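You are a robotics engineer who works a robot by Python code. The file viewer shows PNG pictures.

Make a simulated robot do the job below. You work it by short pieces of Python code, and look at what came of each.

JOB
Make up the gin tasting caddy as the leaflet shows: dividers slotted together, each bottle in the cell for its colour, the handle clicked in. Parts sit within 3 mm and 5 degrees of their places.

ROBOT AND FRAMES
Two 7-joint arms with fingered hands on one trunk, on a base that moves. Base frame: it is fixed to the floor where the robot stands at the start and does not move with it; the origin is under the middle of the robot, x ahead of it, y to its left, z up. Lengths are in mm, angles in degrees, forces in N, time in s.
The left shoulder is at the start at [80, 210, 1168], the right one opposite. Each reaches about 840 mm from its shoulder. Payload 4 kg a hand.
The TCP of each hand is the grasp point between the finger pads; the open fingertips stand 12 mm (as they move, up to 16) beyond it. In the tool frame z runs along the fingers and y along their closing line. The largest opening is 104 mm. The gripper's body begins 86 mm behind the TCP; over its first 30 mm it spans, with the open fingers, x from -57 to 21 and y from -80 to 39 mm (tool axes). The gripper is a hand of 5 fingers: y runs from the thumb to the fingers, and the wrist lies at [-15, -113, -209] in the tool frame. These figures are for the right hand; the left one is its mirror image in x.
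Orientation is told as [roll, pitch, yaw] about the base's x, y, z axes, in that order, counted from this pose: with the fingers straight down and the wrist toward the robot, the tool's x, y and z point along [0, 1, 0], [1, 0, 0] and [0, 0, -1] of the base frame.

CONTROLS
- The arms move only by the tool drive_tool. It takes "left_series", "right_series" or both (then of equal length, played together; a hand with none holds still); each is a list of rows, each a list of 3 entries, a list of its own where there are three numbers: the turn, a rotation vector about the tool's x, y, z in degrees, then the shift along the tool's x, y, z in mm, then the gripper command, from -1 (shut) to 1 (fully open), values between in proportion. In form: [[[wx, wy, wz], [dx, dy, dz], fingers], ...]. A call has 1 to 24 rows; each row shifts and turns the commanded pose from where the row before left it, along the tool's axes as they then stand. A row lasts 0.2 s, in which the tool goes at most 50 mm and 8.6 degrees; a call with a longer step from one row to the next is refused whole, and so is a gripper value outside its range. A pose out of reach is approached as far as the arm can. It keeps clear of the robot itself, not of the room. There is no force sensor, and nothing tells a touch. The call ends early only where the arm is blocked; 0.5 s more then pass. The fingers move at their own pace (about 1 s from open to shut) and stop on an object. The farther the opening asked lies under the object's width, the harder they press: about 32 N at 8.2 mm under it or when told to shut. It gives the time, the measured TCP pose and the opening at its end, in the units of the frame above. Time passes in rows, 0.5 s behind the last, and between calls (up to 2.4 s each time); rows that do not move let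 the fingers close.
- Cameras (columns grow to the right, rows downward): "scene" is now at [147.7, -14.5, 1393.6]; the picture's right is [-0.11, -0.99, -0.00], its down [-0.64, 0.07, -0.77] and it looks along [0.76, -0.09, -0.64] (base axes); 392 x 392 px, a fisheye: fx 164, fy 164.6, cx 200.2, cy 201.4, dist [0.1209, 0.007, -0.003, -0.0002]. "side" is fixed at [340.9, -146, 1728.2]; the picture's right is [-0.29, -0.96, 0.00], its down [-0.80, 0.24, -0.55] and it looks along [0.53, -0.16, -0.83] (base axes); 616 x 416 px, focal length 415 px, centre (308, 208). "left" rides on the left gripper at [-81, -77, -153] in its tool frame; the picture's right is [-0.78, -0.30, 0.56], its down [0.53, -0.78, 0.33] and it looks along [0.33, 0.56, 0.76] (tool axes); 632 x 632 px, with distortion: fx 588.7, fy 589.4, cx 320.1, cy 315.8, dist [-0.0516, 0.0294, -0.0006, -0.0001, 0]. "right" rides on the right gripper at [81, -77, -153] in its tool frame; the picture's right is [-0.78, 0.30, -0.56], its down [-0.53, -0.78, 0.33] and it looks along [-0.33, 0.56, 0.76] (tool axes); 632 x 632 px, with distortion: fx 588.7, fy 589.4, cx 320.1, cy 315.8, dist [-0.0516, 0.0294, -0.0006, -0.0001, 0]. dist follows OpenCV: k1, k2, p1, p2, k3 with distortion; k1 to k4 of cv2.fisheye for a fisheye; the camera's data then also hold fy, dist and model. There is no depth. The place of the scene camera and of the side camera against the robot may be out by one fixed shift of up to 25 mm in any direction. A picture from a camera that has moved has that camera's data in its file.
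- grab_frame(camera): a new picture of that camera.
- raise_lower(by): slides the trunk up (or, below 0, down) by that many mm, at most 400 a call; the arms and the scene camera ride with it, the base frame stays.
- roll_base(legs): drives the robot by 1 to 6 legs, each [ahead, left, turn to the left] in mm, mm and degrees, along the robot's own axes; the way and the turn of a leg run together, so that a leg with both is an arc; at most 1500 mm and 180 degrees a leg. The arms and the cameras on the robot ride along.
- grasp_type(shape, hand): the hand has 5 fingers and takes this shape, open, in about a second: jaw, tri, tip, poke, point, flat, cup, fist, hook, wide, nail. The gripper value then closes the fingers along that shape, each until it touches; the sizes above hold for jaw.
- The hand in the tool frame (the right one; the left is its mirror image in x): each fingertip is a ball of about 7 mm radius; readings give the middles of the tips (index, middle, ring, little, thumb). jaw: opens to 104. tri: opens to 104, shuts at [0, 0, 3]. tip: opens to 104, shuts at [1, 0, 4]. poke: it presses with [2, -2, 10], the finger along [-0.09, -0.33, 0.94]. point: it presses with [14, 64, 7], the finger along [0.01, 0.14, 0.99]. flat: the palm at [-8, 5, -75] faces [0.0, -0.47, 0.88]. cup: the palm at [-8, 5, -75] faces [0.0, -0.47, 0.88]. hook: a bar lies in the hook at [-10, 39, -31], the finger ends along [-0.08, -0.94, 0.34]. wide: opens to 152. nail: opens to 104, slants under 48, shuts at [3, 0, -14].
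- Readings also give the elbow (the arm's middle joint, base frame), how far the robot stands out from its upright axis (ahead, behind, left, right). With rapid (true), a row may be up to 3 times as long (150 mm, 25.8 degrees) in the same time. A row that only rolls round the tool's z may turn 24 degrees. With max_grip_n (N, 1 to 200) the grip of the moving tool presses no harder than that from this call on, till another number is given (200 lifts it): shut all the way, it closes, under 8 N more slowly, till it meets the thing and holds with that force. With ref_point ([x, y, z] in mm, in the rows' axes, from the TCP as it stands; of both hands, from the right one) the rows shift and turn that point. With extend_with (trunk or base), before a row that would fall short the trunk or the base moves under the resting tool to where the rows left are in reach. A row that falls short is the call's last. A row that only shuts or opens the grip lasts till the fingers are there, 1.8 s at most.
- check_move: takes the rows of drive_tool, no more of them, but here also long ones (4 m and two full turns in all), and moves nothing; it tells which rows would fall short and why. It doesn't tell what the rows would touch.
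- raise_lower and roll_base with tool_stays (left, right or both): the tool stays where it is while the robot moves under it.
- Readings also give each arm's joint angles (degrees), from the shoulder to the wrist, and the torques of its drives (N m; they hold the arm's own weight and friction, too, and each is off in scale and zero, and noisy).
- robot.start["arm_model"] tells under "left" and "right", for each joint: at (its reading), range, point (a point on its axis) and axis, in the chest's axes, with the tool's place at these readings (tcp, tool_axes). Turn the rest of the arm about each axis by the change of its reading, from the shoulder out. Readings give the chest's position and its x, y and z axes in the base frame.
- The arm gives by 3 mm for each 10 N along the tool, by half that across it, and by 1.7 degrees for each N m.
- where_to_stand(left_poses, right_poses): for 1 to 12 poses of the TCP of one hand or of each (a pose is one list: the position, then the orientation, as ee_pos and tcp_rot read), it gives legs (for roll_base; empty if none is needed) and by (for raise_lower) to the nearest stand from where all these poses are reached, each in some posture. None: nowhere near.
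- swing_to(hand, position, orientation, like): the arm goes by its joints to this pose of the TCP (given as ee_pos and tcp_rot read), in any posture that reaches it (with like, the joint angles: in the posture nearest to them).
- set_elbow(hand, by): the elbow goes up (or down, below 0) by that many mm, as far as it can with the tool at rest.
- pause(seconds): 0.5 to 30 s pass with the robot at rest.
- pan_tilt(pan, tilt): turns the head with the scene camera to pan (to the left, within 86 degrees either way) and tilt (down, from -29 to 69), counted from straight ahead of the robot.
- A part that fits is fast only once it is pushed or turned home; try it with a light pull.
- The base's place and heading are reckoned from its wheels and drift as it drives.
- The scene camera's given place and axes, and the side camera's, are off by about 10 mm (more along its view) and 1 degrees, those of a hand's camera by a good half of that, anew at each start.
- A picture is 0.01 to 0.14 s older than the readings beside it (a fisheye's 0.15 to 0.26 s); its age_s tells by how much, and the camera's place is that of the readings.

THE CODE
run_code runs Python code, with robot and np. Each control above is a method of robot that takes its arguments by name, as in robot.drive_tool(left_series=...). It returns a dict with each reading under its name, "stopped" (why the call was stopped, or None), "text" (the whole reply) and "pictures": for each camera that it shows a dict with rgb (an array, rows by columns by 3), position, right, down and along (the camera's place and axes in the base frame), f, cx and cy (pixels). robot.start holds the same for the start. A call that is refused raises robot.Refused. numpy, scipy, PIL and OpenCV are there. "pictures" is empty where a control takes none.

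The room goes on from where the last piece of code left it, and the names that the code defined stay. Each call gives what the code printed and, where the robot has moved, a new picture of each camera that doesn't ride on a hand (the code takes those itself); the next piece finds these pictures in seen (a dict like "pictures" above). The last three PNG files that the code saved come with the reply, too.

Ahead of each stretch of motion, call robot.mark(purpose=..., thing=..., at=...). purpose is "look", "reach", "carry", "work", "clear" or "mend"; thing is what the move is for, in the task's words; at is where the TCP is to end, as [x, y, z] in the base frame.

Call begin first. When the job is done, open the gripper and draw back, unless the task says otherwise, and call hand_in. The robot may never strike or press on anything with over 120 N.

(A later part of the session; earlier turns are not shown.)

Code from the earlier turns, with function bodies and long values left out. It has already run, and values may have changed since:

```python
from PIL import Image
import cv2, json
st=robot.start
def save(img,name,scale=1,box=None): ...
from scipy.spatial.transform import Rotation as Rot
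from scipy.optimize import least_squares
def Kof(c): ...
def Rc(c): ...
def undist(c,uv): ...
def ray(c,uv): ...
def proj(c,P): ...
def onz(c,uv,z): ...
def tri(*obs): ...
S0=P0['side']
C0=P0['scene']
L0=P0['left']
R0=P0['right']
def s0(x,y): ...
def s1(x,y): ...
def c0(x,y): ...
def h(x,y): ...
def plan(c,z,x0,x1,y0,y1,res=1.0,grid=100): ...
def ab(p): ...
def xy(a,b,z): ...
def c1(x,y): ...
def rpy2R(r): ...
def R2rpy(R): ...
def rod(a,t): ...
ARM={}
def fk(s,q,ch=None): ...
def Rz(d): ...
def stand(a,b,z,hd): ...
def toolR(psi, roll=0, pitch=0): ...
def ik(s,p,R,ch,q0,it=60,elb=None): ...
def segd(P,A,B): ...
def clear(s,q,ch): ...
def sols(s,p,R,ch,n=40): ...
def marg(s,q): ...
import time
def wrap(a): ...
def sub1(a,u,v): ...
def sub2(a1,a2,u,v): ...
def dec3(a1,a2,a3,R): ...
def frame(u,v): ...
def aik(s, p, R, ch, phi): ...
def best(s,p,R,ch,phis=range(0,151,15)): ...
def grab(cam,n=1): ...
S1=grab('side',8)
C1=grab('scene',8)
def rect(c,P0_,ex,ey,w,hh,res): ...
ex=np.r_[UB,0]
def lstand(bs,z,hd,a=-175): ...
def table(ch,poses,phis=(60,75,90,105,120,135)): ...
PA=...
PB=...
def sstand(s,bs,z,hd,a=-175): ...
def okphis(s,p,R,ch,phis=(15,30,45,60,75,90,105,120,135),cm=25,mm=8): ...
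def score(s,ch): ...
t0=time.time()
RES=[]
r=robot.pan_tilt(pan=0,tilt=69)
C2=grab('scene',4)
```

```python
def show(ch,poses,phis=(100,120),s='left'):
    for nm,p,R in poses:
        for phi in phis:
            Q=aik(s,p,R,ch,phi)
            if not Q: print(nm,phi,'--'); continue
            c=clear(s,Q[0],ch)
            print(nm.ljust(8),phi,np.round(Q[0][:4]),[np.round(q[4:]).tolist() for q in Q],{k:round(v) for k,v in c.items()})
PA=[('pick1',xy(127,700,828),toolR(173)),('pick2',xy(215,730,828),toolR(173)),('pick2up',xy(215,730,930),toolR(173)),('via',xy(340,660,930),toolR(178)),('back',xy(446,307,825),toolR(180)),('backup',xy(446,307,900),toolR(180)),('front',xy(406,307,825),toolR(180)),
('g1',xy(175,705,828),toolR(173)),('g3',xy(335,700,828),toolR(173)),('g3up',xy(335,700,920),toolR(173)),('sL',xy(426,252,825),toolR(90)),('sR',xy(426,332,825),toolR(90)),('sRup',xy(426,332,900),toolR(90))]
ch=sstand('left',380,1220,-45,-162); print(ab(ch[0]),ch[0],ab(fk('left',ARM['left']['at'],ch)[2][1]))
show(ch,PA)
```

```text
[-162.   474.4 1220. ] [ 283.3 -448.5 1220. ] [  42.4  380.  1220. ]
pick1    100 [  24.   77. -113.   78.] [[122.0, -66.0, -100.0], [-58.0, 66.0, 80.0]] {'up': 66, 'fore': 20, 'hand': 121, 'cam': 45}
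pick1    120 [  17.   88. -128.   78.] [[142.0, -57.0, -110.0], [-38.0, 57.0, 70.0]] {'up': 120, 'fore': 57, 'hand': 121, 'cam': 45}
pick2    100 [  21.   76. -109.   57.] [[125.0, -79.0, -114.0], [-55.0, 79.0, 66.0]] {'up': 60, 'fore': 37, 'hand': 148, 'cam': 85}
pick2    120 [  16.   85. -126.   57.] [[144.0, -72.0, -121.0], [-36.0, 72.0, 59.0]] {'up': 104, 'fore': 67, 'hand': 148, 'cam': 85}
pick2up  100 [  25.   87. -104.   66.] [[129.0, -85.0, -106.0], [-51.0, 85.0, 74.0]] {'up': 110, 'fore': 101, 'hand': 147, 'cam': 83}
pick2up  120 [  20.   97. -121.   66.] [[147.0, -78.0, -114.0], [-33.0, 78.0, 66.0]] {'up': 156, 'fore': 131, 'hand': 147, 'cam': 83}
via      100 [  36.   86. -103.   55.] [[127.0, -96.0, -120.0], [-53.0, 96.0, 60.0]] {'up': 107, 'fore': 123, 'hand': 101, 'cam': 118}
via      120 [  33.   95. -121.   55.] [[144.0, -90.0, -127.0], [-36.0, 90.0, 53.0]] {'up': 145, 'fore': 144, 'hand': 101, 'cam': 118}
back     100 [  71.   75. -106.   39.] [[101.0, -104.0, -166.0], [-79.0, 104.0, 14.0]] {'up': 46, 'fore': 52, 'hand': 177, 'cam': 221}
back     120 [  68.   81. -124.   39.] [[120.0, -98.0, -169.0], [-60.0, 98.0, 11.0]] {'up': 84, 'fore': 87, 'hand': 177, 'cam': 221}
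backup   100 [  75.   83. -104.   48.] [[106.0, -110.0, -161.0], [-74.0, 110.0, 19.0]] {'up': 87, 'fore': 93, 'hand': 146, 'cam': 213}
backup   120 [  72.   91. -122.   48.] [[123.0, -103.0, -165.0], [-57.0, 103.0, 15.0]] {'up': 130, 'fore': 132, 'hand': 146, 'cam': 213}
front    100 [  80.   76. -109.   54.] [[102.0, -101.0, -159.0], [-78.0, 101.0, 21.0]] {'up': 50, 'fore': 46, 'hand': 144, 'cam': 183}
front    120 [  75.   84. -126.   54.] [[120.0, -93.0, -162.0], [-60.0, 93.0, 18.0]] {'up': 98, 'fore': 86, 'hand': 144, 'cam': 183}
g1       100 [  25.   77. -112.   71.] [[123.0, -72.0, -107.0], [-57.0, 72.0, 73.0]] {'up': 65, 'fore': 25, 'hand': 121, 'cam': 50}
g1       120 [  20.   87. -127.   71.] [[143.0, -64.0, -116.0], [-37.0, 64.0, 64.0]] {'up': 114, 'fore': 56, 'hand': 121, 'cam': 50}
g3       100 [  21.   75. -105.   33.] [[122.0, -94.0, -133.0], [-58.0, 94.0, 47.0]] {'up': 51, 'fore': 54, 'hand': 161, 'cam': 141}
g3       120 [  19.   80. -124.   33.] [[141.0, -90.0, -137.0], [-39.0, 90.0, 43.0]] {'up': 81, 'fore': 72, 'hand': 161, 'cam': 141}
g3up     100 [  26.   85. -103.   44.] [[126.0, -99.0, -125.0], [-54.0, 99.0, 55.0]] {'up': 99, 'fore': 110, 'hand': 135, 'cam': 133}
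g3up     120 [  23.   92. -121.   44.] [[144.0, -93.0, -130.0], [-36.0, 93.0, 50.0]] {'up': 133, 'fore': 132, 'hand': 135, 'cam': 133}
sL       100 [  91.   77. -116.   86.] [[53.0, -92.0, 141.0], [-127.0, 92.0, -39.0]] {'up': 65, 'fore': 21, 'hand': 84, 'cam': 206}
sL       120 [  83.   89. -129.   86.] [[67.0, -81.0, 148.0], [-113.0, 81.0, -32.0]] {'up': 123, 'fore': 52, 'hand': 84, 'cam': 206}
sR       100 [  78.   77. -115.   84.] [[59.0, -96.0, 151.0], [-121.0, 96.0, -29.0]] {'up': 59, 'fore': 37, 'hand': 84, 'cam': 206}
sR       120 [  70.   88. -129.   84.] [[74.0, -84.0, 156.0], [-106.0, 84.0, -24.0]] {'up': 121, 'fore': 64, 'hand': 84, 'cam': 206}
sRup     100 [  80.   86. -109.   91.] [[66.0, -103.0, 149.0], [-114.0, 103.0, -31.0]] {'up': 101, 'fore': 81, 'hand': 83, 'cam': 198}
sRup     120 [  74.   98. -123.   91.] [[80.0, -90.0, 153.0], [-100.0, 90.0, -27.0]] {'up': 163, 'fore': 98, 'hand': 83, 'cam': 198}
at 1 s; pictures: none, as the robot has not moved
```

```python
chA=sstand('left',380,1220,-45,-162)
show(chA,[('high',xy(200,690,1120),toolR(173)),('high2',xy(170,690,1120),toolR(150)),('high3',xy(200,690,1110),toolR(140))],(100,115))
q0=np.array(st['left_joint angles']); ch0=(np.array([0,0,1220.]),np.eye(3))
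qT=[q for q in aik('left',xy(180,690,1120),toolR(160),chA,115) if q[5]>0][0]; print(qT)
for t in np.linspace(0,1,13):
    q=q0+(qT-q0)*t; p,R,pts,_=fk('left',q,ch0)
    print(round(t,2),'tcp',ab(p),'wrist',ab(pts[5]),'elb',ab(pts[3]),{k:round(v) for k,v in clear('left',q,ch0).items()})
for t in np.linspace(0,1,9):
    ch=(ch0[0]+(chA[0]-ch0[0])*t,Rz(-16*t)); p,R,pts,_=fk('left',qT,ch); pr,_,ptr,_=fk('right',st['right_joint angles'],ch)
    print(round(t,2),'base',ab(ch[0]),'tcp',ab(p),{k:round(v) for k,v in clear('left',qT,ch).items()},'right tcp',ab(pr),ab(ptr[5]))
chB=sstand('left',570,1240,-35,-170); print(ab(chB[0]),ab(fk('right',st['right_joint angles'],chB)[0]))
```

```text
high     100 [ 33. 107. -89.  77.] [[144.0, -99.0, -93.0], [-36.0, 99.0, 87.0]] {'up': 179, 'fore': 220, 'hand': 185, 'cam': 206}
high     115 [  32.  116. -101.   77.] [[155.0, -94.0, -101.0], [-25.0, 94.0, 79.0]] {'up': 205, 'fore': 251, 'hand': 185, 'cam': 206}
high2    100 [ 24. 107. -89.  75.] [[142.0, -108.0, -106.0], [-38.0, 108.0, 74.0]] {'up': 181, 'fore': 217, 'hand': 201, 'cam': 219}
high2    115 [  23.  116. -102.   75.] [[152.0, -103.0, -113.0], [-28.0, 103.0, 67.0]] {'up': 206, 'fore': 253, 'hand': 201, 'cam': 219}
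high3    100 [ 21. 106. -91.  70.] [[137.0, -115.0, -118.0], [-43.0, 115.0, 62.0]] {'up': 177, 'fore': 211, 'hand': 186, 'cam': 222}
high3    115 [  20.  114. -104.   70.] [[147.0, -109.0, -125.0], [-33.0, 109.0, 55.0]] {'up': 203, 'fore': 245, 'hand': 186, 'cam': 222}
[  26.9  116.3 -101.2   76.   -26.7   98.7   72.3]
0.0 tcp [271.8 -16.9 995.7] wrist [ 179.5  -85.4 1204.7] elb [  62.8 -152.4  935.9] {'up': 221, 'fore': 204, 'hand': 97, 'cam': 140}
0.08 tcp [ 337.2   45.3 1074. ] wrist [ 185.3  -56.1 1227.4] elb [  99.5 -140.8  951.9] {'up': 201, 'fore': 186, 'hand': 94, 'cam': 142}
0.17 tcp [ 370.   103.4 1172.3] wrist [ 186.5  -27.6 1250.1] elb [ 135.3 -133.   973.2] {'up': 187, 'fore': 172, 'hand': 142, 'cam': 174}
0.25 tcp [ 364.4  156.1 1274.1] wrist [ 184.1    0.  1270.6] elb [ 169.  -129.2  999.5] {'up': 179, 'fore': 161, 'hand': 198, 'cam': 215}
0.33 tcp [ 322.1  203.1 1360.8] wrist [ 180.1   26.2 1287.1] elb [ 199.7 -129.2 1030.4] {'up': 177, 'fore': 156, 'hand': 221, 'cam': 250}
0.42 tcp [ 253.   243.7 1415.9] wrist [ 176.7   50.7 1298.4] elb [ 226.4 -132.8 1065.4] {'up': 179, 'fore': 157, 'hand': 227, 'cam': 269}
0.5 tcp [ 173.5  276.  1428.7] wrist [ 176.5   72.5 1304.4] elb [ 248.2 -139.6 1103.7] {'up': 189, 'fore': 165, 'hand': 230, 'cam': 270}
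0.58 tcp [ 103.   296.3 1397.9] wrist [ 181.7   90.8 1305.9] elb [ 264.3 -149.1 1144.6] {'up': 210, 'fore': 178, 'hand': 228, 'cam': 252}
0.67 tcp [  59.   298.8 1332.5] wrist [ 194.   104.2 1304.9] elb [ 274.1 -160.7 1187.3] {'up': 238, 'fore': 192, 'hand': 223, 'cam': 218}
0.75 tcp [  51.7  277.5 1250.6] wrist [ 214.   111.1 1303.8] elb [ 277.2 -173.6 1230.9] {'up': 272, 'fore': 203, 'hand': 217, 'cam': 179}
0.83 tcp [  80.7  228.6 1174.8] wrist [ 241.2  110.3 1305.6] elb [ 273.4 -187.  1274.2] {'up': 308, 'fore': 211, 'hand': 198, 'cam': 152}
0.92 tcp [ 135.   153.  1126.4] wrist [ 273.6  100.3 1313.2] elb [ 262.8 -200.2 1316.5] {'up': 340, 'fore': 219, 'hand': 152, 'cam': 166}
1.0 tcp [ 195.8   57.8 1120. ] wrist [ 308.    80.7 1329.2] elb [ 245.7 -212.2 1356.8] {'up': 366, 'fore': 238, 'hand': 128, 'cam': 224}
0.0 base [-192.4  -55.2 1220. ] tcp [ 195.8   57.8 1120. ] {'up': 366, 'fore': 238, 'hand': 128, 'cam': 224} right tcp [-78.5 617.9 974.6] [-185.2  575.6 1183.6]
0.12 base [-188.6   11.  1220. ] tcp [ 195.4  137.5 1120. ] {'up': 310, 'fore': 237, 'hand': 127, 'cam': 199} right tcp [-98.3 687.6 974.6] [-203.5  641.7 1183.6]
0.25 base [-184.8   77.2 1220. ] tcp [ 194.6  217.  1120. ] {'up': 264, 'fore': 237, 'hand': 127, 'cam': 196} right tcp [-118.2  756.6  974.6] [-221.7  707.  1183.6]
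0.38 base [-181.   143.4 1220. ] tcp [ 193.2  296.3 1120. ] {'up': 232, 'fore': 237, 'hand': 128, 'cam': 196} right tcp [-138.1  824.7  974.6] [-239.8  771.5 1183.6]
0.5 base [-177.2  209.6 1220. ] tcp [ 191.5  375.5 1120. ] {'up': 218, 'fore': 236, 'hand': 129, 'cam': 196} right tcp [-158.1  892.   974.6] [-257.9  835.3 1183.6]
0.62 base [-173.4  275.8 1220. ] tcp [ 189.3  454.5 1120. ] {'up': 215, 'fore': 236, 'hand': 130, 'cam': 196} right tcp [-178.1  958.4  974.6] [-275.9  898.3 1183.6]
0.75 base [-169.6  342.  1220. ] tcp [ 186.6  533.2 1120. ] {'up': 212, 'fore': 237, 'hand': 132, 'cam': 196} right tcp [-198.2 1024.   974.6] [-293.8  960.5 1183.6]
0.88 base [-165.8  408.2 1220. ] tcp [ 183.5  611.7 1120. ] {'up': 209, 'fore': 244, 'hand': 151, 'cam': 196} right tcp [-218.2 1088.8  974.6] [-311.5 1022.  1183.6]
1.0 base [-162.   474.4 1220. ] tcp [ 180.  690. 1120.] {'up': 206, 'fore': 252, 'hand': 195, 'cam': 212} right tcp [-238.1 1152.8  974.6] [-329.  1082.8 1183.6]
[-170.   698.5 1240. ] [-127.1 1379.7  994.6]
at 1 s; pictures: none, as the robot has not moved
```

```python
def azline(c,uv):
    o,d=ray(c,uv); A=ab(o); B=ab(o+d*100); return A[[0,2]],(B-A)[[0,2]]
def azx(l1,l2):
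    t=np.linalg.solve(np.array([l1[1],-l2[1]]).T,l2[0]-l1[0]); return l1[0]+t[0]*l1[1]
print('shelf front lower edge',azx(azline(C0,c1(600,113)),azline(S0,(60,45))))
print('leaflet top edge',azx(azline(C0,c0(335,232)),azline(S0,s1(500,355))),azx(azline(C2,c1(680,258)),azline(S0,s1(500,355))))
chA=sstand('left',380,1345,-45,-162); ch0=(np.array([0,0,1345.]),np.eye(3))
qT=[q for q in aik('left',xy(150,705,1130),toolR(173),chA,115) if q[5]>0][0]; print(qT)
for t in np.linspace(0,1,9):
    q=q0+(qT-q0)*t; p,R,pts,_=fk('left',q,ch0)
    print(round(t,2),'tcp',ab(p),'wrist',ab(pts[5]),'elb',ab(pts[3]),{k:round(v) for k,v in clear('left',q,ch0).items()})
print(p,R2rpy(R))
```

```text
shelf front lower edge [ 396.6 1513. ]
leaflet top edge [ 249.3 1073.8] [ 243.7 1091.1]
[  26.2  105.9 -109.6   84.9  -33.2   75.7   80.3]
0.0 tcp [ 271.8  -16.9 1120.7] wrist [ 179.5  -85.4 1329.7] elb [  62.8 -152.4 1060.9] {'up': 256, 'fore': 255, 'hand': 169, 'cam': 235}
0.12 tcp [ 346.8   71.2 1232. ] wrist [ 179.5  -41.1 1359.7] elb [ 112.4 -139.1 1083.5] {'up': 228, 'fore': 230, 'hand': 219, 'cam': 267}
0.25 tcp [ 352.8  154.  1364.9] wrist [ 170.7    1.1 1384.5] elb [ 159.9 -133.2 1115.7] {'up': 210, 'fore': 215, 'hand': 302, 'cam': 322}
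0.38 tcp [ 287.2  227.7 1469.5] wrist [ 158.9   39.9 1397.7] elb [ 202.4 -134.3 1156.6] {'up': 211, 'fore': 217, 'hand': 327, 'cam': 360}
0.5 tcp [ 179.4  286.3 1500.7] wrist [ 151.9   73.5 1396.5] elb [ 237.3 -142.  1205.1] {'up': 234, 'fore': 236, 'hand': 324, 'cam': 362}
0.62 tcp [  81.4  316.7 1441.6] wrist [ 158.    98.7 1382.5] elb [ 262.4 -154.9 1259.3] {'up': 275, 'fore': 260, 'hand': 308, 'cam': 325}
0.75 tcp [  43.2  299.4 1318.4] wrist [ 182.7  110.9 1361.9] elb [ 275.9 -171.5 1317.1] {'up': 326, 'fore': 270, 'hand': 281, 'cam': 261}
0.88 tcp [  82.4  219.1 1192.3] wrist [ 226.9  105.2 1344. ] elb [ 276.9 -189.6 1376.1] {'up': 381, 'fore': 254, 'hand': 224, 'cam': 210}
1.0 tcp [ 171.1   80.5 1130. ] wrist [ 285.6   77.5 1339.2] elb [ 265.3 -207.1 1433.9] {'up': 425, 'fore': 246, 'hand': 144, 'cam': 234}
[ 383.6   57.5 1130. ] [  -0.    0. -142.]
at 1 s; pictures: none, as the robot has not moved
```

```python
def zoom(c,box,sc,name=None,step=10,pts=None,lines=None):
    img=c['rgb'] if isinstance(c,dict) else c
    x0,y0,x1,y1=box
    M=np.array([[sc,0,(0.5-x0)*sc-.5],[0,sc,(0.5-y0)*sc-.5]],float)
    im=cv2.warpAffine(img,M,(int((x1-x0)*sc),int((y1-y0)*sc)),flags=cv2.INTER_CUBIC)
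    f=lambda p:(int(round(((p[0]+.5-x0)*sc-.5)*16)),int(round(((p[1]+.5-y0)*sc-.5)*16)))
    if lines is not None:
        for L in lines:
            col=(0,255,255)
            if isinstance(L,tuple): L,col=L
            for i in range(len(L)-1):
                if np.abs(L[i]).max()<3000 and np.abs(L[i+1]).max()<3000: cv2.line(im,f(L[i]),f(L[i+1]),col,1,cv2.LINE_AA,4)
    if pts is not None:
        for p in pts:
            if np.abs(p).max()<3000: cv2.circle(im,f(p),3*16,(255,0,255),1,cv2.LINE_AA,4)
    if name: Image.fromarray(im).save(name)
    return im
zoom(C2,(130,60,380,250),5,'a.png'); zoom(C1,(100,140,350,360),5,'b.png'); zoom(S1,(30,70,570,416),2.5,'c.png')
```

```text
at 1 s; pictures: a.png, b.png, c.png
```

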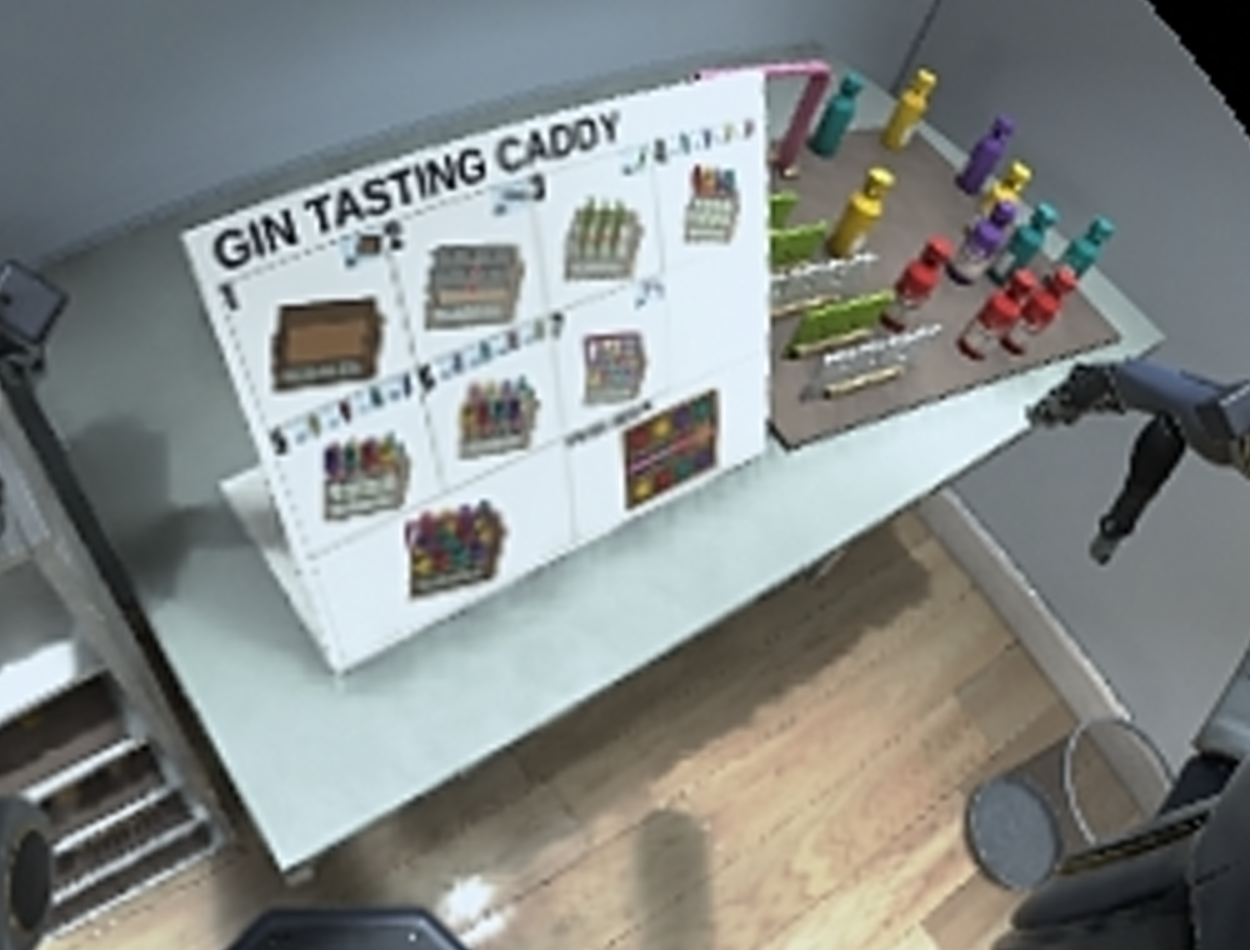

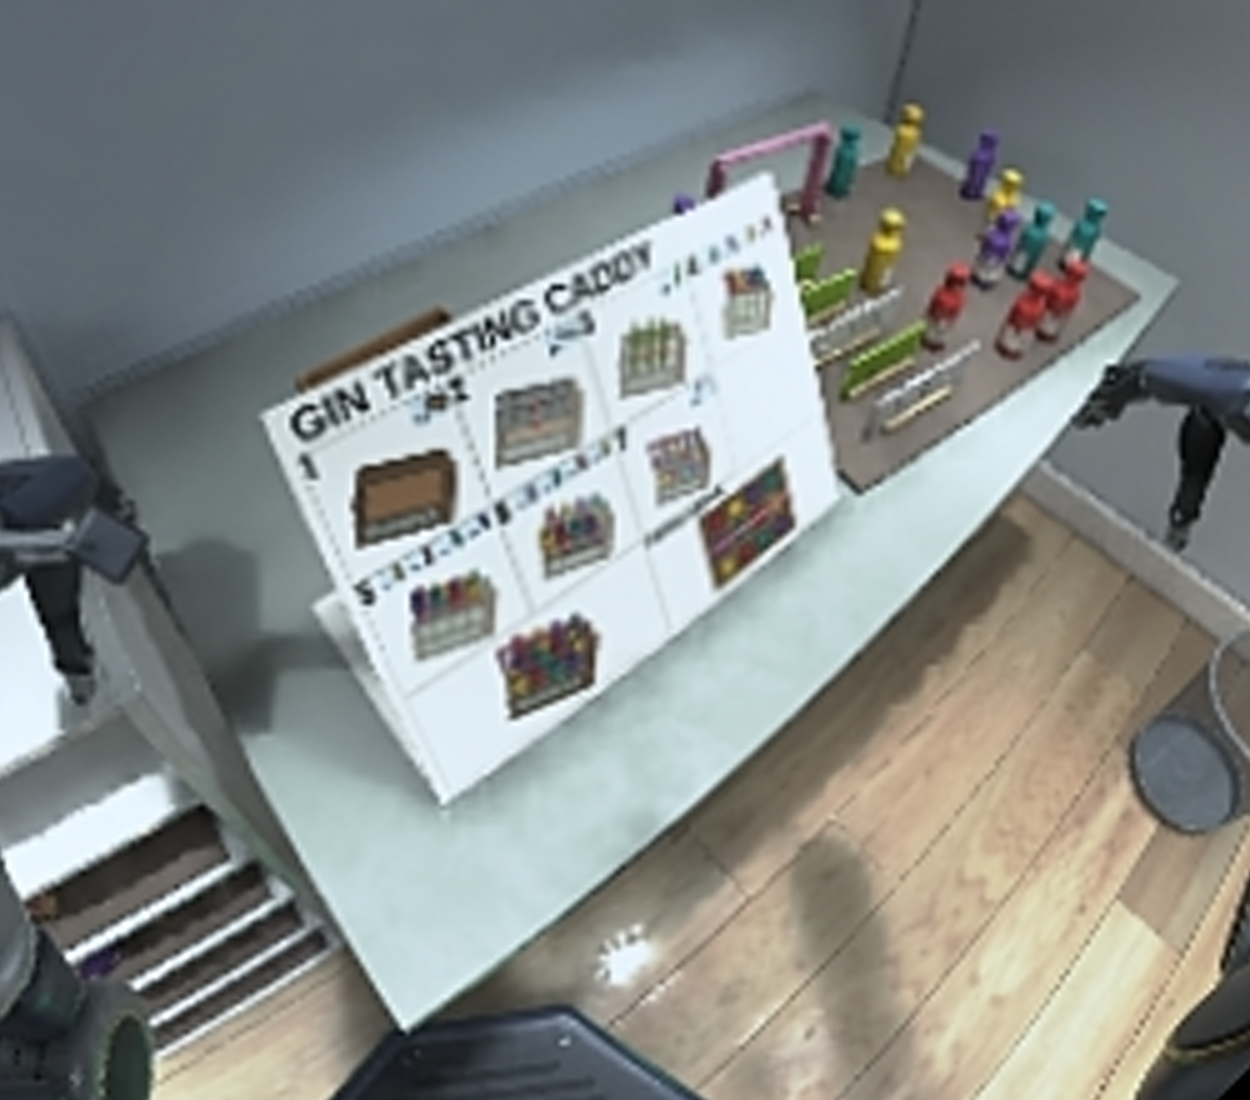

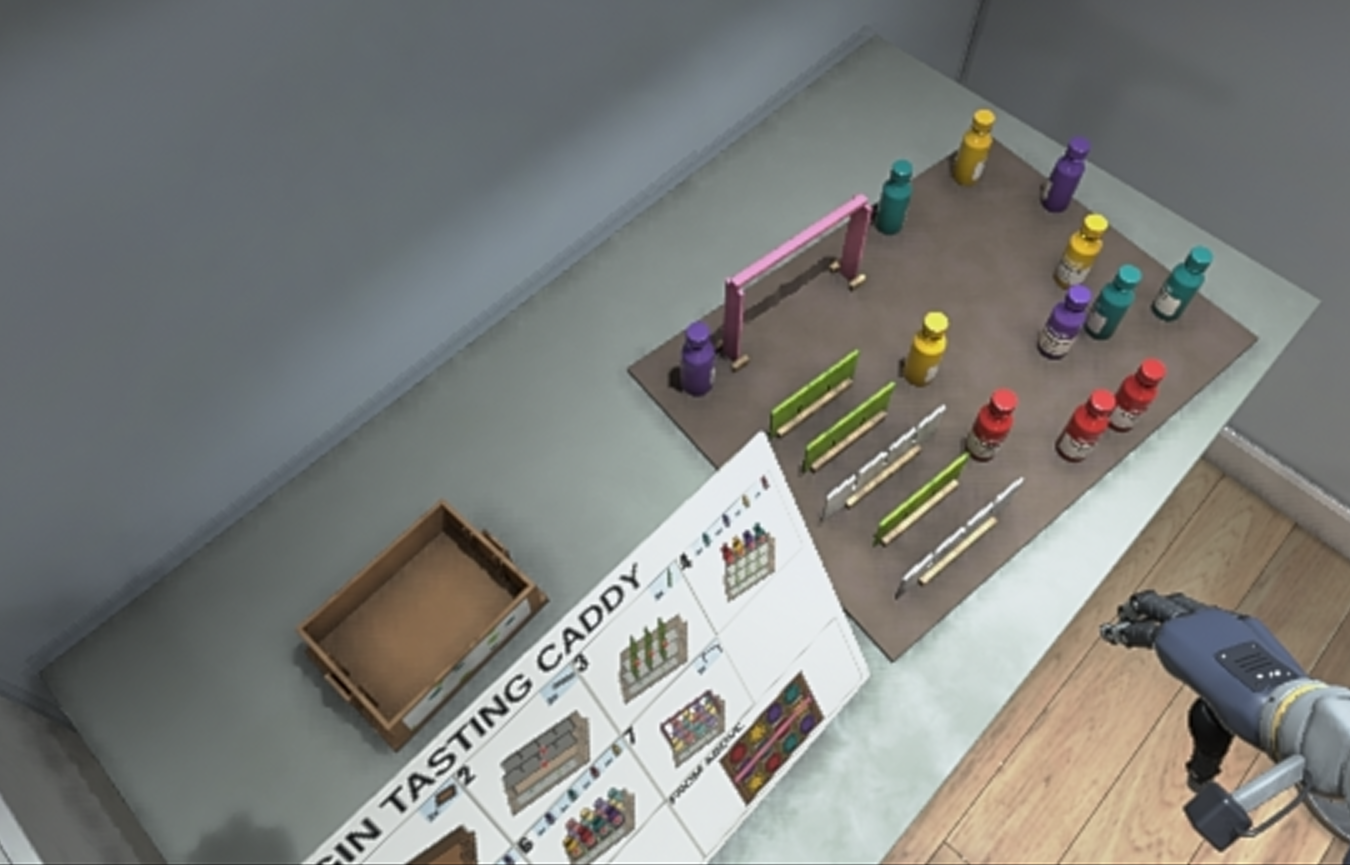

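```python
def Z(box,sc): return lambda X,Y:((X+.5)/sc+box[0]-.5,(Y+.5)/sc+box[1]-.5)
za=Z((130,60),5); zb=Z((100,140),5); zc=Z((30,70),2.5)
OBS={'tFL':[('C2',za(286,870)),('C1',zb(405,1030))],'tFR':[('C2',za(1166,337)),('C1',zb(1179,280)),('S',zc(1321,301))],
'tBR':[('S',zc(874,35)),('C1',zb(813,93)),('C2',za(815,42))],
'mFL':[('C2',za(786,447)),('C1',zb(858,491)),('S',zc(892,660)),('R',h(65,228))],'mFR':[('C2',za(1122,339)),('C1',zb(1141,294)),('S',zc(1258,338))],'mBL':[('S',zc(628,370))],
'lTL':[('C2',za(180,233)),('C1',zb(259,416))],'lTR':[('C2',za(764,68)),('C1',zb(770,172)),('S',zc(764,431))],'lBL':[('C2',za(338,673)),('C1',zb(444,803))],'lBR':[('C2',za(766,456)),('C1',zb(840,497)),('S',zc(871,676))],
'lF':[('C2',za(219,486)),('C1',zb(311,607)),('L',h(875,405))],
'cP1':[('S',zc(698,330)),('C1',zb(684,200))],'cT1':[('S',zc(902,168)),('C1',zb(850,130)),('C2',za(853,76))],'cY1':[('S',zc(984,117)),('C1',zb(912,108)),('C2',za(926,73))],
'cP2':[('S',zc(1079,146)),('C1',zb(989,135)),('C2',za(1003,120))],'cY2':[('S',zc(1095,223)),('C1',zb(1010,174)),('C2',za(1020,167))],'cP3':[('S',zc(1080,294)),('C1',zb(1008,216)),('C2',za(1005,206)),('R',h(890,170))],
'cT2':[('S',zc(1130,274)),('C1',zb(1044,206)),('C2',za(1047,208))],'cT3':[('S',zc(1201,256)),('C1',zb(1095,204)),('C2',za(1104,224))],'cY3':[('S',zc(936,322)),('C1',zb(891,214)),('C2',za(881,174))],
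'cR1':[('S',zc(1004,399)),('C1',zb(957,270)),('C2',za(938,245)),('R',h(703,93))],'cR2':[('S',zc(1103,400)),('C1',zb(1041,277)),('C2',za(1022,275)),('R',h(828,261))],'cR3':[('S',zc(1153,369)),('C1',zb(1077,265)),('C2',za(1065,272))],
'dL1l':[('S',zc(902,581)),('R',h(252,80))],'dL1r':[('S',zc(1024,478)),('R',h(600,235)),('C1',zb(979,343)),('C2',za(943,326))],'dG1l':[('S',zc(879,527)),('R',h(316,5))],'dG1r':[('S',zc(967,455)),('R',h(558,127))],
'dL2l':[('S',zc(826,498)),],'dL2r':[('S',zc(946,406)),('R',h(587,64)),('C1',zb(901,291))],'dG2l':[('S',zc(806,449))],'dG2r':[('S',zc(894,384))],'dG3l':[('S',zc(771,413))],'dG3r':[('S',zc(858,351))],
'hl':[('S',zc(729,284)),('C1',zb(712,163))],'hr':[('S',zc(866,199)),('C1',zb(829,125)),('C2',za(828,64))],
'yFL':[('S',zc(389,727)),('L',h(825,63))],'yBL':[('S',zc(298,630)),('L',h(570,42)),('C1',zb(296,381))],'yBR':[('S',zc(443,501)),('C1',zb(446,306))],'yFR':[('S',zc(537,584))],'pFL':[('S',zc(397,749)),('L',h(850,175))]}
def adj(c,e):
    d=dict(c); R=Rc(c); d['position']=np.array(c['position'])+R@e[:3]; R2=R@Rot.from_rotvec(np.radians(e[3:6])).as_matrix()
    d['right'],d['down'],d['along']=R2.T; return d
CAM={'S':(S1,0),'C1':(C1,1),'C2':(C2,1),'R':(R0,2),'L':(L0,3)}
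names=list(OBS); z0={'t':775,'m':779,'l':900,'c':884,'d':838,'h':905,'y':829,'p':775}
X0=np.array([tri(*[(CAM[c][0],uv) for c,uv in OBS[n]])[0] if n[0]=='l' else onz(CAM[OBS[n][0][0]][0],OBS[n][0][1],z0[n[0]]) for n in names])
def resid(v):
    E=v[:24].reshape(4,6); X=dict(zip(names,v[24:].reshape(-1,3))); cams={k:adj(c,E[i]) for k,(c,i) in CAM.items()}; r=[]
    for k,c in cams.items():
        L=[(X[n],uv) for n in names for cc,uv in OBS[n] if cc==k]; r+=list(((proj(c,[l[0] for l in L])-np.array([l[1] for l in L]))/(0.4 if k in('S','C1','C2') else 1.0)).ravel())
    r+=list((E/np.array([[12,12,15,.7,.7,.7]]*2+[[3,3,4,.4,.4,.4]]*2)).ravel())
    for g in 'tmcdhy':
        zz=np.array([X[n][2] for n in names if n[0]==g]); r+=list((zz-zz.mean())/.3)
    zt=X['tFL'][2]
    r+=[(X['mFL'][2]-zt-4)/2,(X['lBL'][2]-zt-3)/2,(X['lBR'][2]-zt-3)/2,(X['lF'][2]-zt-3)/2,(X['pFL'][2]-zt)/1,(X['lTL'][2]-X['lTR'][2])]
    u=X['lBR']-X['lBL']; w=X['lTL']-X['lBL']; r+=list(X['lTR']-X['lBR']-w)+[u@w/np.linalg.norm(u)]
    return np.array(r)
sol=least_squares(resid,np.r_[np.zeros(24),X0.ravel()],loss='soft_l1')
E0=sol.x[:24].reshape(4,6); XB=dict(zip(names,sol.x[24:].reshape(-1,3))); print(np.round(E0,2), sol.cost)
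for n in names: print(n,ab(XB[n]))
```

```text
[[-1.4 -0.9 -5.7 -0.5  0.2 -0.5]
 [14.8  3.3 22.3 -0.5  0.1  0.8]
 [-1.  -1.4  0.8  0.1  0.  -0.5]
 [ 0.3 -0.9 -0.3  0.1  0.2  0.1]] 42.24976207567637
tFL [ -4.3  15.5 784.2]
tFR [  -0.3 1217.1  784.2]
tBR [ 637.1 1206.4  784.2]
mFL [ 92.6 557.5 788.7]
mFR [  26.  1117.   788.7]
mBL [486.8 603.9 788.7]
lTL [ 252.9  114.  1049.9]
lTR [ 250.7  536.2 1050.1]
lBL [ 99.8 113.7 787.3]
lBR [ 97.4 535.6 787.6]
lF [290.1 112.7 787.2]
cP1 [421.8 642.9 892.4]
cT1 [412.3 950.2 892.4]
cY1 [ 394.7 1077.   892.4]
cP2 [ 293.3 1114.   892.4]
cY2 [ 220.5 1032.5  892.4]
cP3 [179.8 942.6 892.3]
cT2 [158.6 999.9 892.4]
cT3 [ 118.5 1071.4  892.4]
cY3 [262.7 814.1 892.4]
cR1 [164.1 788.8 892.4]
cR2 [ 97.5 853.2 892.4]
cR3 [ 81.9 916.4 892.4]
dL1l [124.9 602.1 850.1]
dL1r [107.8 756.8 850.2]
dG1l [171.5 627.5 850.1]
dG1r [159.6 741.3 850.2]
dL2l [226.1 612.9 850.2]
dL2r [207.1 768.2 850.2]
dG2l [272.8 638.2 850.2]
dG2r [258.1 754.  850.2]
dG3l [322.9 643.8 850.2]
dG3r [308.4 758.9 850.2]
hl [421.3 684.1 928.2]
hr [395.8 861.  928.3]
yFL [350.9 206.2 840.7]
yBL [474.2 199.7 840.8]
yBR [480.5 364.1 840.8]
yFR [357.4 372.4 840.8]
pFL [351.3 198.3 784. ]
at 1 s; pictures: none, as the robot has not moved
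```

```python
LA0,LZ0,LA1,LZ1,LB0,LB1=102,783,260,1052,108,545
LP=np.array([xy(LA0+(LA1-LA0)*t,b,LZ0+(LZ1-LZ0)*t) for t in np.linspace(0,1,17) for b in np.linspace(LB0,LB1,31)])
LOG=[]
def chest(r):
    M=np.array(r['chest axes']).T; u,_,vt=np.linalg.svd(M); return (np.array(r['chest position'],float),u@vt)
def swivel(s,q,ch):
    _,_,pts,_=fk(s,q,ch); S,E,W=pts[1],pts[3],pts[5]; n=(W-S)/np.linalg.norm(W-S)
    dn=np.array([0,0,-1.]); dn=dn-n*(n@dn); dn/=np.linalg.norm(dn); o=np.cross(dn,n)*(1 if s=='right' else -1)
    return np.degrees(np.arctan2((E-S)@o,(E-S)@dn))
def rep(r):
    global LAST
    LAST={k:v for k,v in r.items() if k!='pictures'}; LOG.append(LAST)
    q=np.array(r['left_joint angles']); ch=chest(r)
    print('t',r['clock'],'stopped:',r['stopped'],'| tcp',np.array(r['left_ee_pos']),'ab',ab(r['left_ee_pos']),'rot',r['left_tcp_rot'],'open',r['left_opening'])
    print('   q',q,'phi',round(swivel('left',q,ch)),{k:round(v) for k,v in clear('left',q,ch).items()},'chest',ab(ch[0]),'base',r['robot x, y, heading'])
    extra=r['text'].split('clock:')[0].strip()
    if extra: print('   ',extra)
robot.mark(purpose='reach',thing='the first long divider',at=[384,58,1130])
r=robot.raise_lower(by=175); rep(r)
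try:
    r=robot.swing_to(hand='left',position=[383.6,57.5,1130],orientation=[0,0,-142],like=list(map(float,qT))); rep(r); print(r['text'])
except robot.Refused as e: print('refused',e)
```

```text
t 4.0 stopped: None | tcp [ 427.4  188.3 1118.3] ab [ 272.7  -12.7 1118.3] rot [0.1, 0.3, 0.0] open 103.8
   q [  -1.3   22.8    0.   126.6   -0.9 -112.4    0.6] phi 0 {'up': 251, 'fore': 246, 'hand': 162, 'cam': 219} chest [-190.8  -52.6 1343.2] base [1.3, 1.8, 0.0]
t 12.9 stopped: None | tcp [ 383.6   58.1 1129.6] ab [ 171.3   80.  1129.6] rot [0.0, -0.4, -142.0] open 103.8
   q [  27.4  105.9 -108.6   86.2  -33.4   75.7   80.7] phi 114 {'up': 418, 'fore': 238, 'hand': 130, 'cam': 227} chest [-190.3  -52.5 1342.7] base [1.3, 1.8, 0.0]
clock: 12.9
left_ee_pos: [383.6, 58.1, 1129.6]
left_tcp_rot: [0.0, -0.4, -142.0]
left_opening: 103.8
left_shape: jaw
left_fingertips: [[-5.8, 58.0, 2.9], [10.7, 58.7, 3.5], [26.8, 59.7, 0.9], [43.2, 57.1, -19.2], [0.3, -59.3, 1.8]]
left_joint angles: [27.4, 105.9, -108.6, 86.2, -33.4, 75.7, 80.7]
left_joint torques: [0.09, 11.37, 3.57, -0.93, 1.02, 0.02, 0.06]
left_elbow: [325.3, 359.7, 1430.8]
right_ee_pos: [429.1, -535.3, 1095.1]
right_tcp_rot: [0.1, 0.1, 0.0]
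right_opening: 103.3
right_shape: jaw
right_fingertips: [[5.7, 57.9, 3.4], [-10.9, 58.8, 3.8], [-27.7, 58.9, 0.1], [-42.8, 57.2, -19.3], [-0.7, -59.2, 2.0]]
right_joint angles: [79.7, 48.0, -37.0, 85.4, 51.9, -90.6, -28.4]
right_joint torques: [-1.83, 16.98, 2.03, 3.46, 0.64, 0.44, -0.02]
right_elbow: [105.4, -421.0, 1133.0]
trunk travel left (down, up): [-718.0, 122.0]
robot x, y, heading: [1.3, 1.8, 0.0]
stands out: [543.0, 270.0, 432.0, 599.0]
chest position: [3.1, -1.3, 1342.7]
chest axes: [[1.0, 0.0, -0.0024], [0.0, 1.0, 0.001], [0.0024, -0.001, 1.0]]
head pan, tilt: [0.0, 68.7]
at 13 s; pictures: scene, side
```

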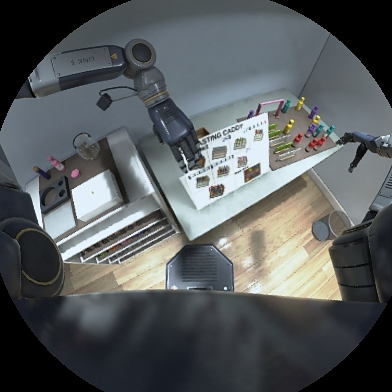

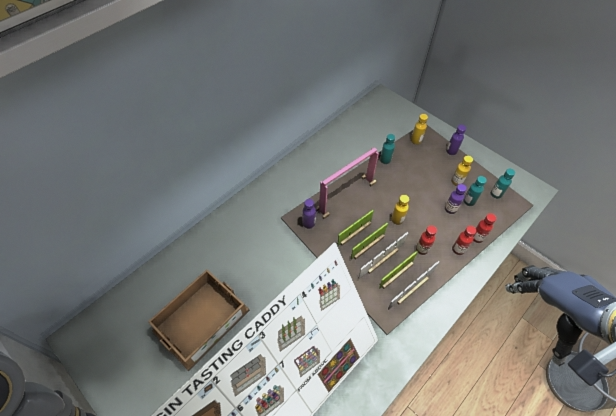

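```python
PICS={}
def snap(name,cam='left',n=3,show=True,sc=1.5):
    c=grab(cam,n); c['read']=LAST; PICS[name]=c
    if show: save(c['rgb'],name+'.png',sc)
    return c
c=snap('h0'); print({a:b for a,b in c.items() if a not in('rgb','read')})
snap('c3','scene',4,sc=3);
```

```text
{'position': array([ 394.2,  167.7, 1281.6]), 'right': array([-0.2,  0.8, -0.6]), 'down': array([ 0.9,  0.1, -0.3]), 'along': array([-0.2, -0.6, -0.8]), 'f': 588.7, 'cx': 320.1, 'cy': 315.8, 'fy': 589.4, 'dist': array([-0.1,  0. , -0. , -0. ,  0. ]), 'model': 'radial', 'age_s': 0.087}
at 13 s; pictures: h0.png, c3.png
```

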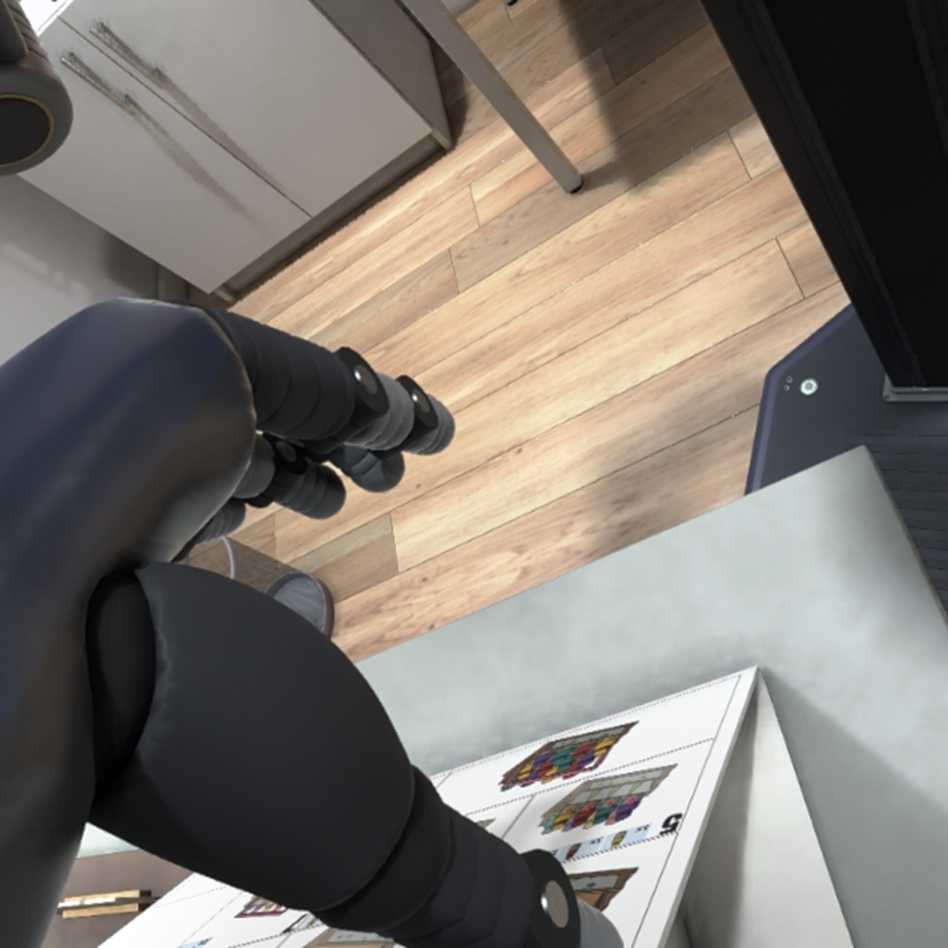

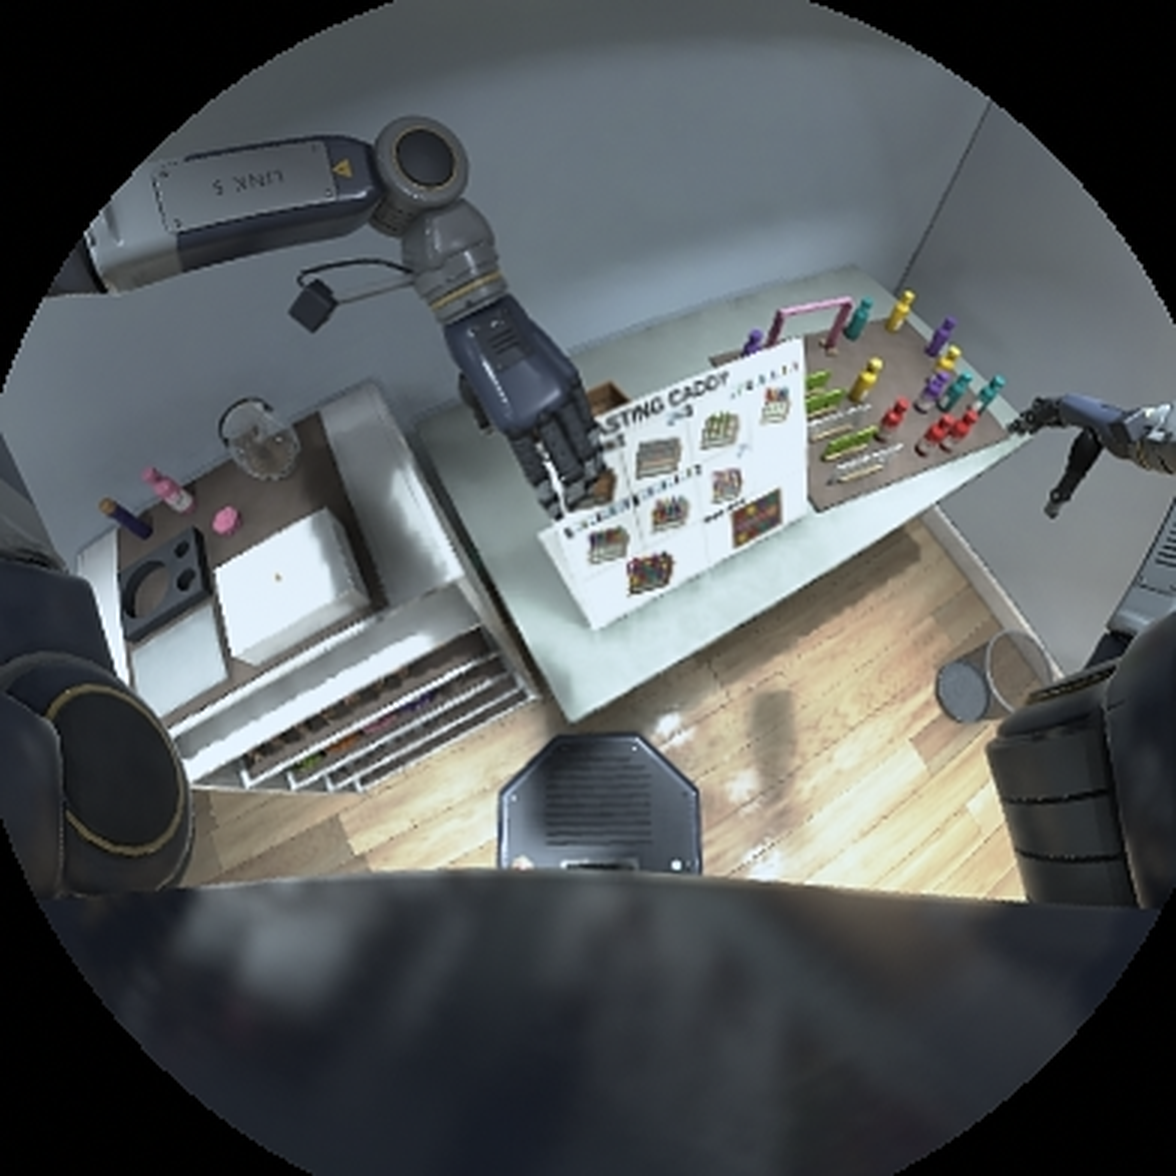

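```python
def leg_to(a,b,hd,twist=True):
    x,y,th=LAST['robot x, y, heading']; d=Rz(-th)@(xy(a,b,0)-np.array([x,y,0])); t=np.radians(29+hd-th)
    v=d[:2]
    if twist and abs(t)>1e-4: v=np.linalg.solve(np.array([[np.sin(t),-(1-np.cos(t))],[1-np.cos(t),np.sin(t)]])/t,v)
    return [float(v[0]),float(v[1]),float(np.degrees(t))]
TL=xy(252,110,1050); ey=xy(99,110,787)-TL; ey/=np.linalg.norm(ey)
save(rect(PICS['h0'],TL+ey*100,ex,ey,220,210,0.22),'leaf_h0.png')
L=leg_to(-185,170,-45); print(L)
robot.mark(purpose='reach',thing='the first long divider',at=list(map(float,xy(127,400,1130))))
r=robot.roll_base(legs=[L]); rep(r)
c=snap('h1')
```

```text
[140.8207478813136, -177.9440274985715, -16.0]
t 15.2 stopped: None | tcp [ 501.  -256.8 1130.1] ab [ 121.3  412.3 1130.1] rot [-0.2, -0.1, -158.9] open 103.8
   q [  27.4  106.2 -108.6   86.4  -33.5   75.6   81. ] phi 114 {'up': 290, 'fore': 237, 'hand': 155, 'cam': 202} chest [-184.7  178.5 1342.5] base [117.4, -198.0, -16.6]
at 15 s; pictures: scene, side, leaf_h0.png, h1.png
```

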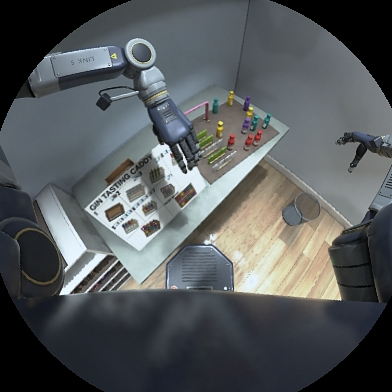

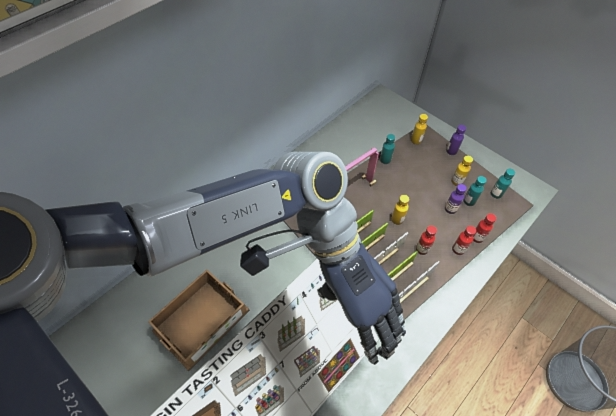

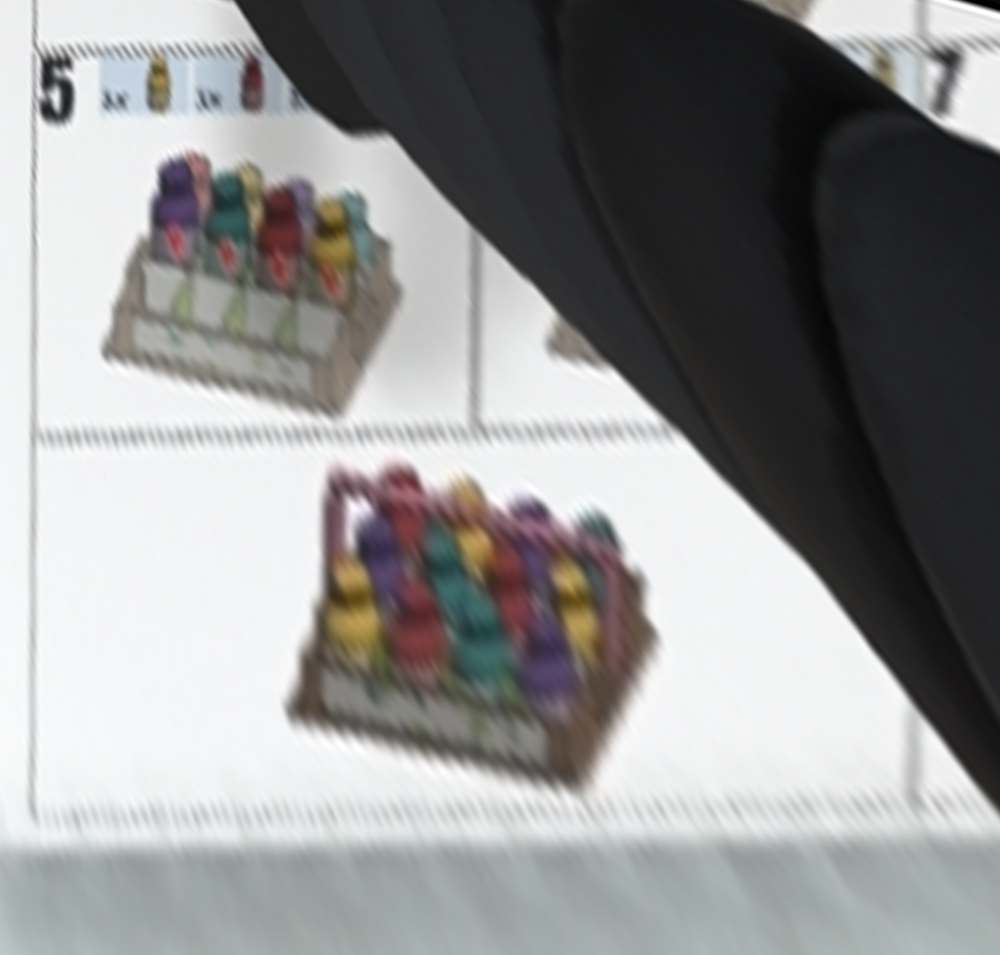

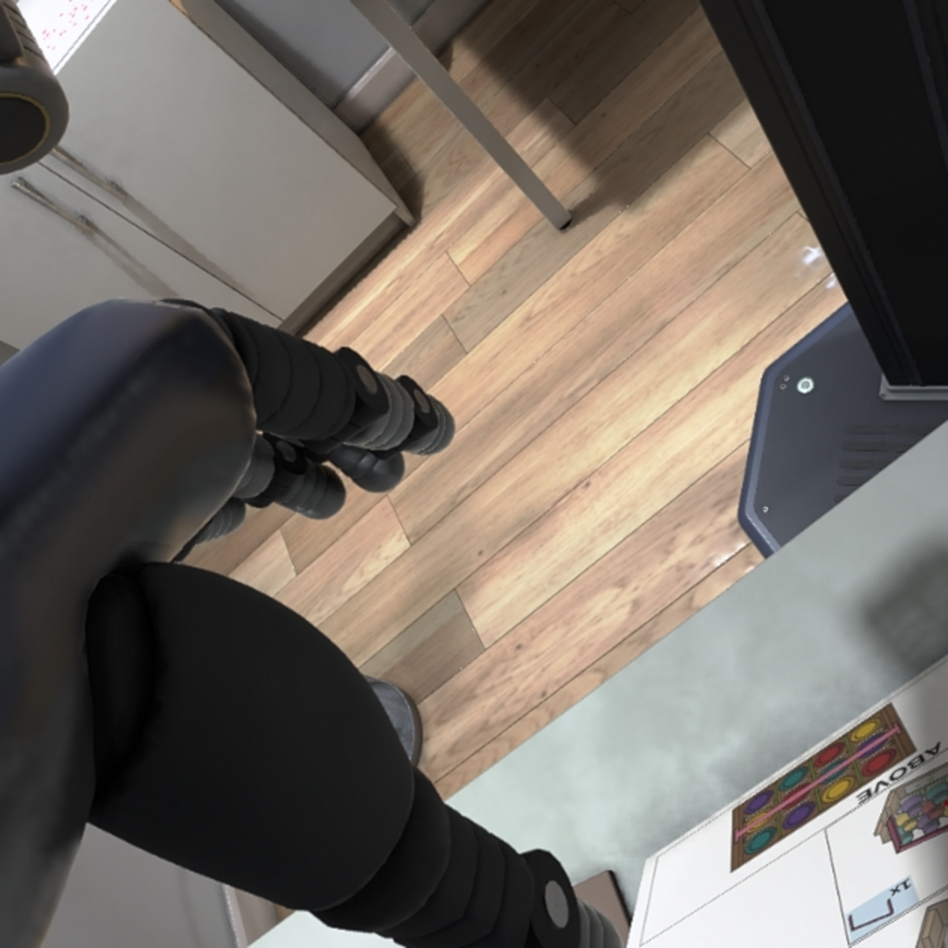

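```python
L=leg_to(-165,470,-45); print(L)
robot.mark(purpose='reach',thing='the first long divider',at=list(map(float,xy(150,705,1005))))
r=robot.roll_base(legs=[L]); rep(r)
if r['stopped'] is None and ab(r['left_ee_pos'])[1]>690:
    r=robot.raise_lower(by=-120); rep(r)
c=snap('h2')
```

```text
[224.29553200958514, -192.8658822011598, 0.6000000000000014]
t 18.6 stopped: None | tcp [ 657.4 -498.5 1130. ] ab [ 140.9  699.5 1130. ] rot [-0.1, -0.1, -158.6] open 103.8
   q [  28.5  102.1 -103.9   86.4  -38.8   78.1   84.4] phi 108 {'up': 275, 'fore': 272, 'hand': 209, 'cam': 213} chest [-167.   469.3 1343.6] base [271.4, -443.2, -16.4]
t 20.7 stopped: None | tcp [ 658.1 -497.4 1010.3] ab [ 142.1  698.9 1010.3] rot [-0.1, -0.1, -158.6] open 103.8
   q [  28.4  102.1 -103.8   86.3  -38.8   78.2   84.5] phi 108 {'up': 158, 'fore': 157, 'hand': 153, 'cam': 108} chest [-167.2  468.6 1223.2] base [271.4, -443.1, -16.4]
at 21 s; pictures: scene, side, h2.png
```

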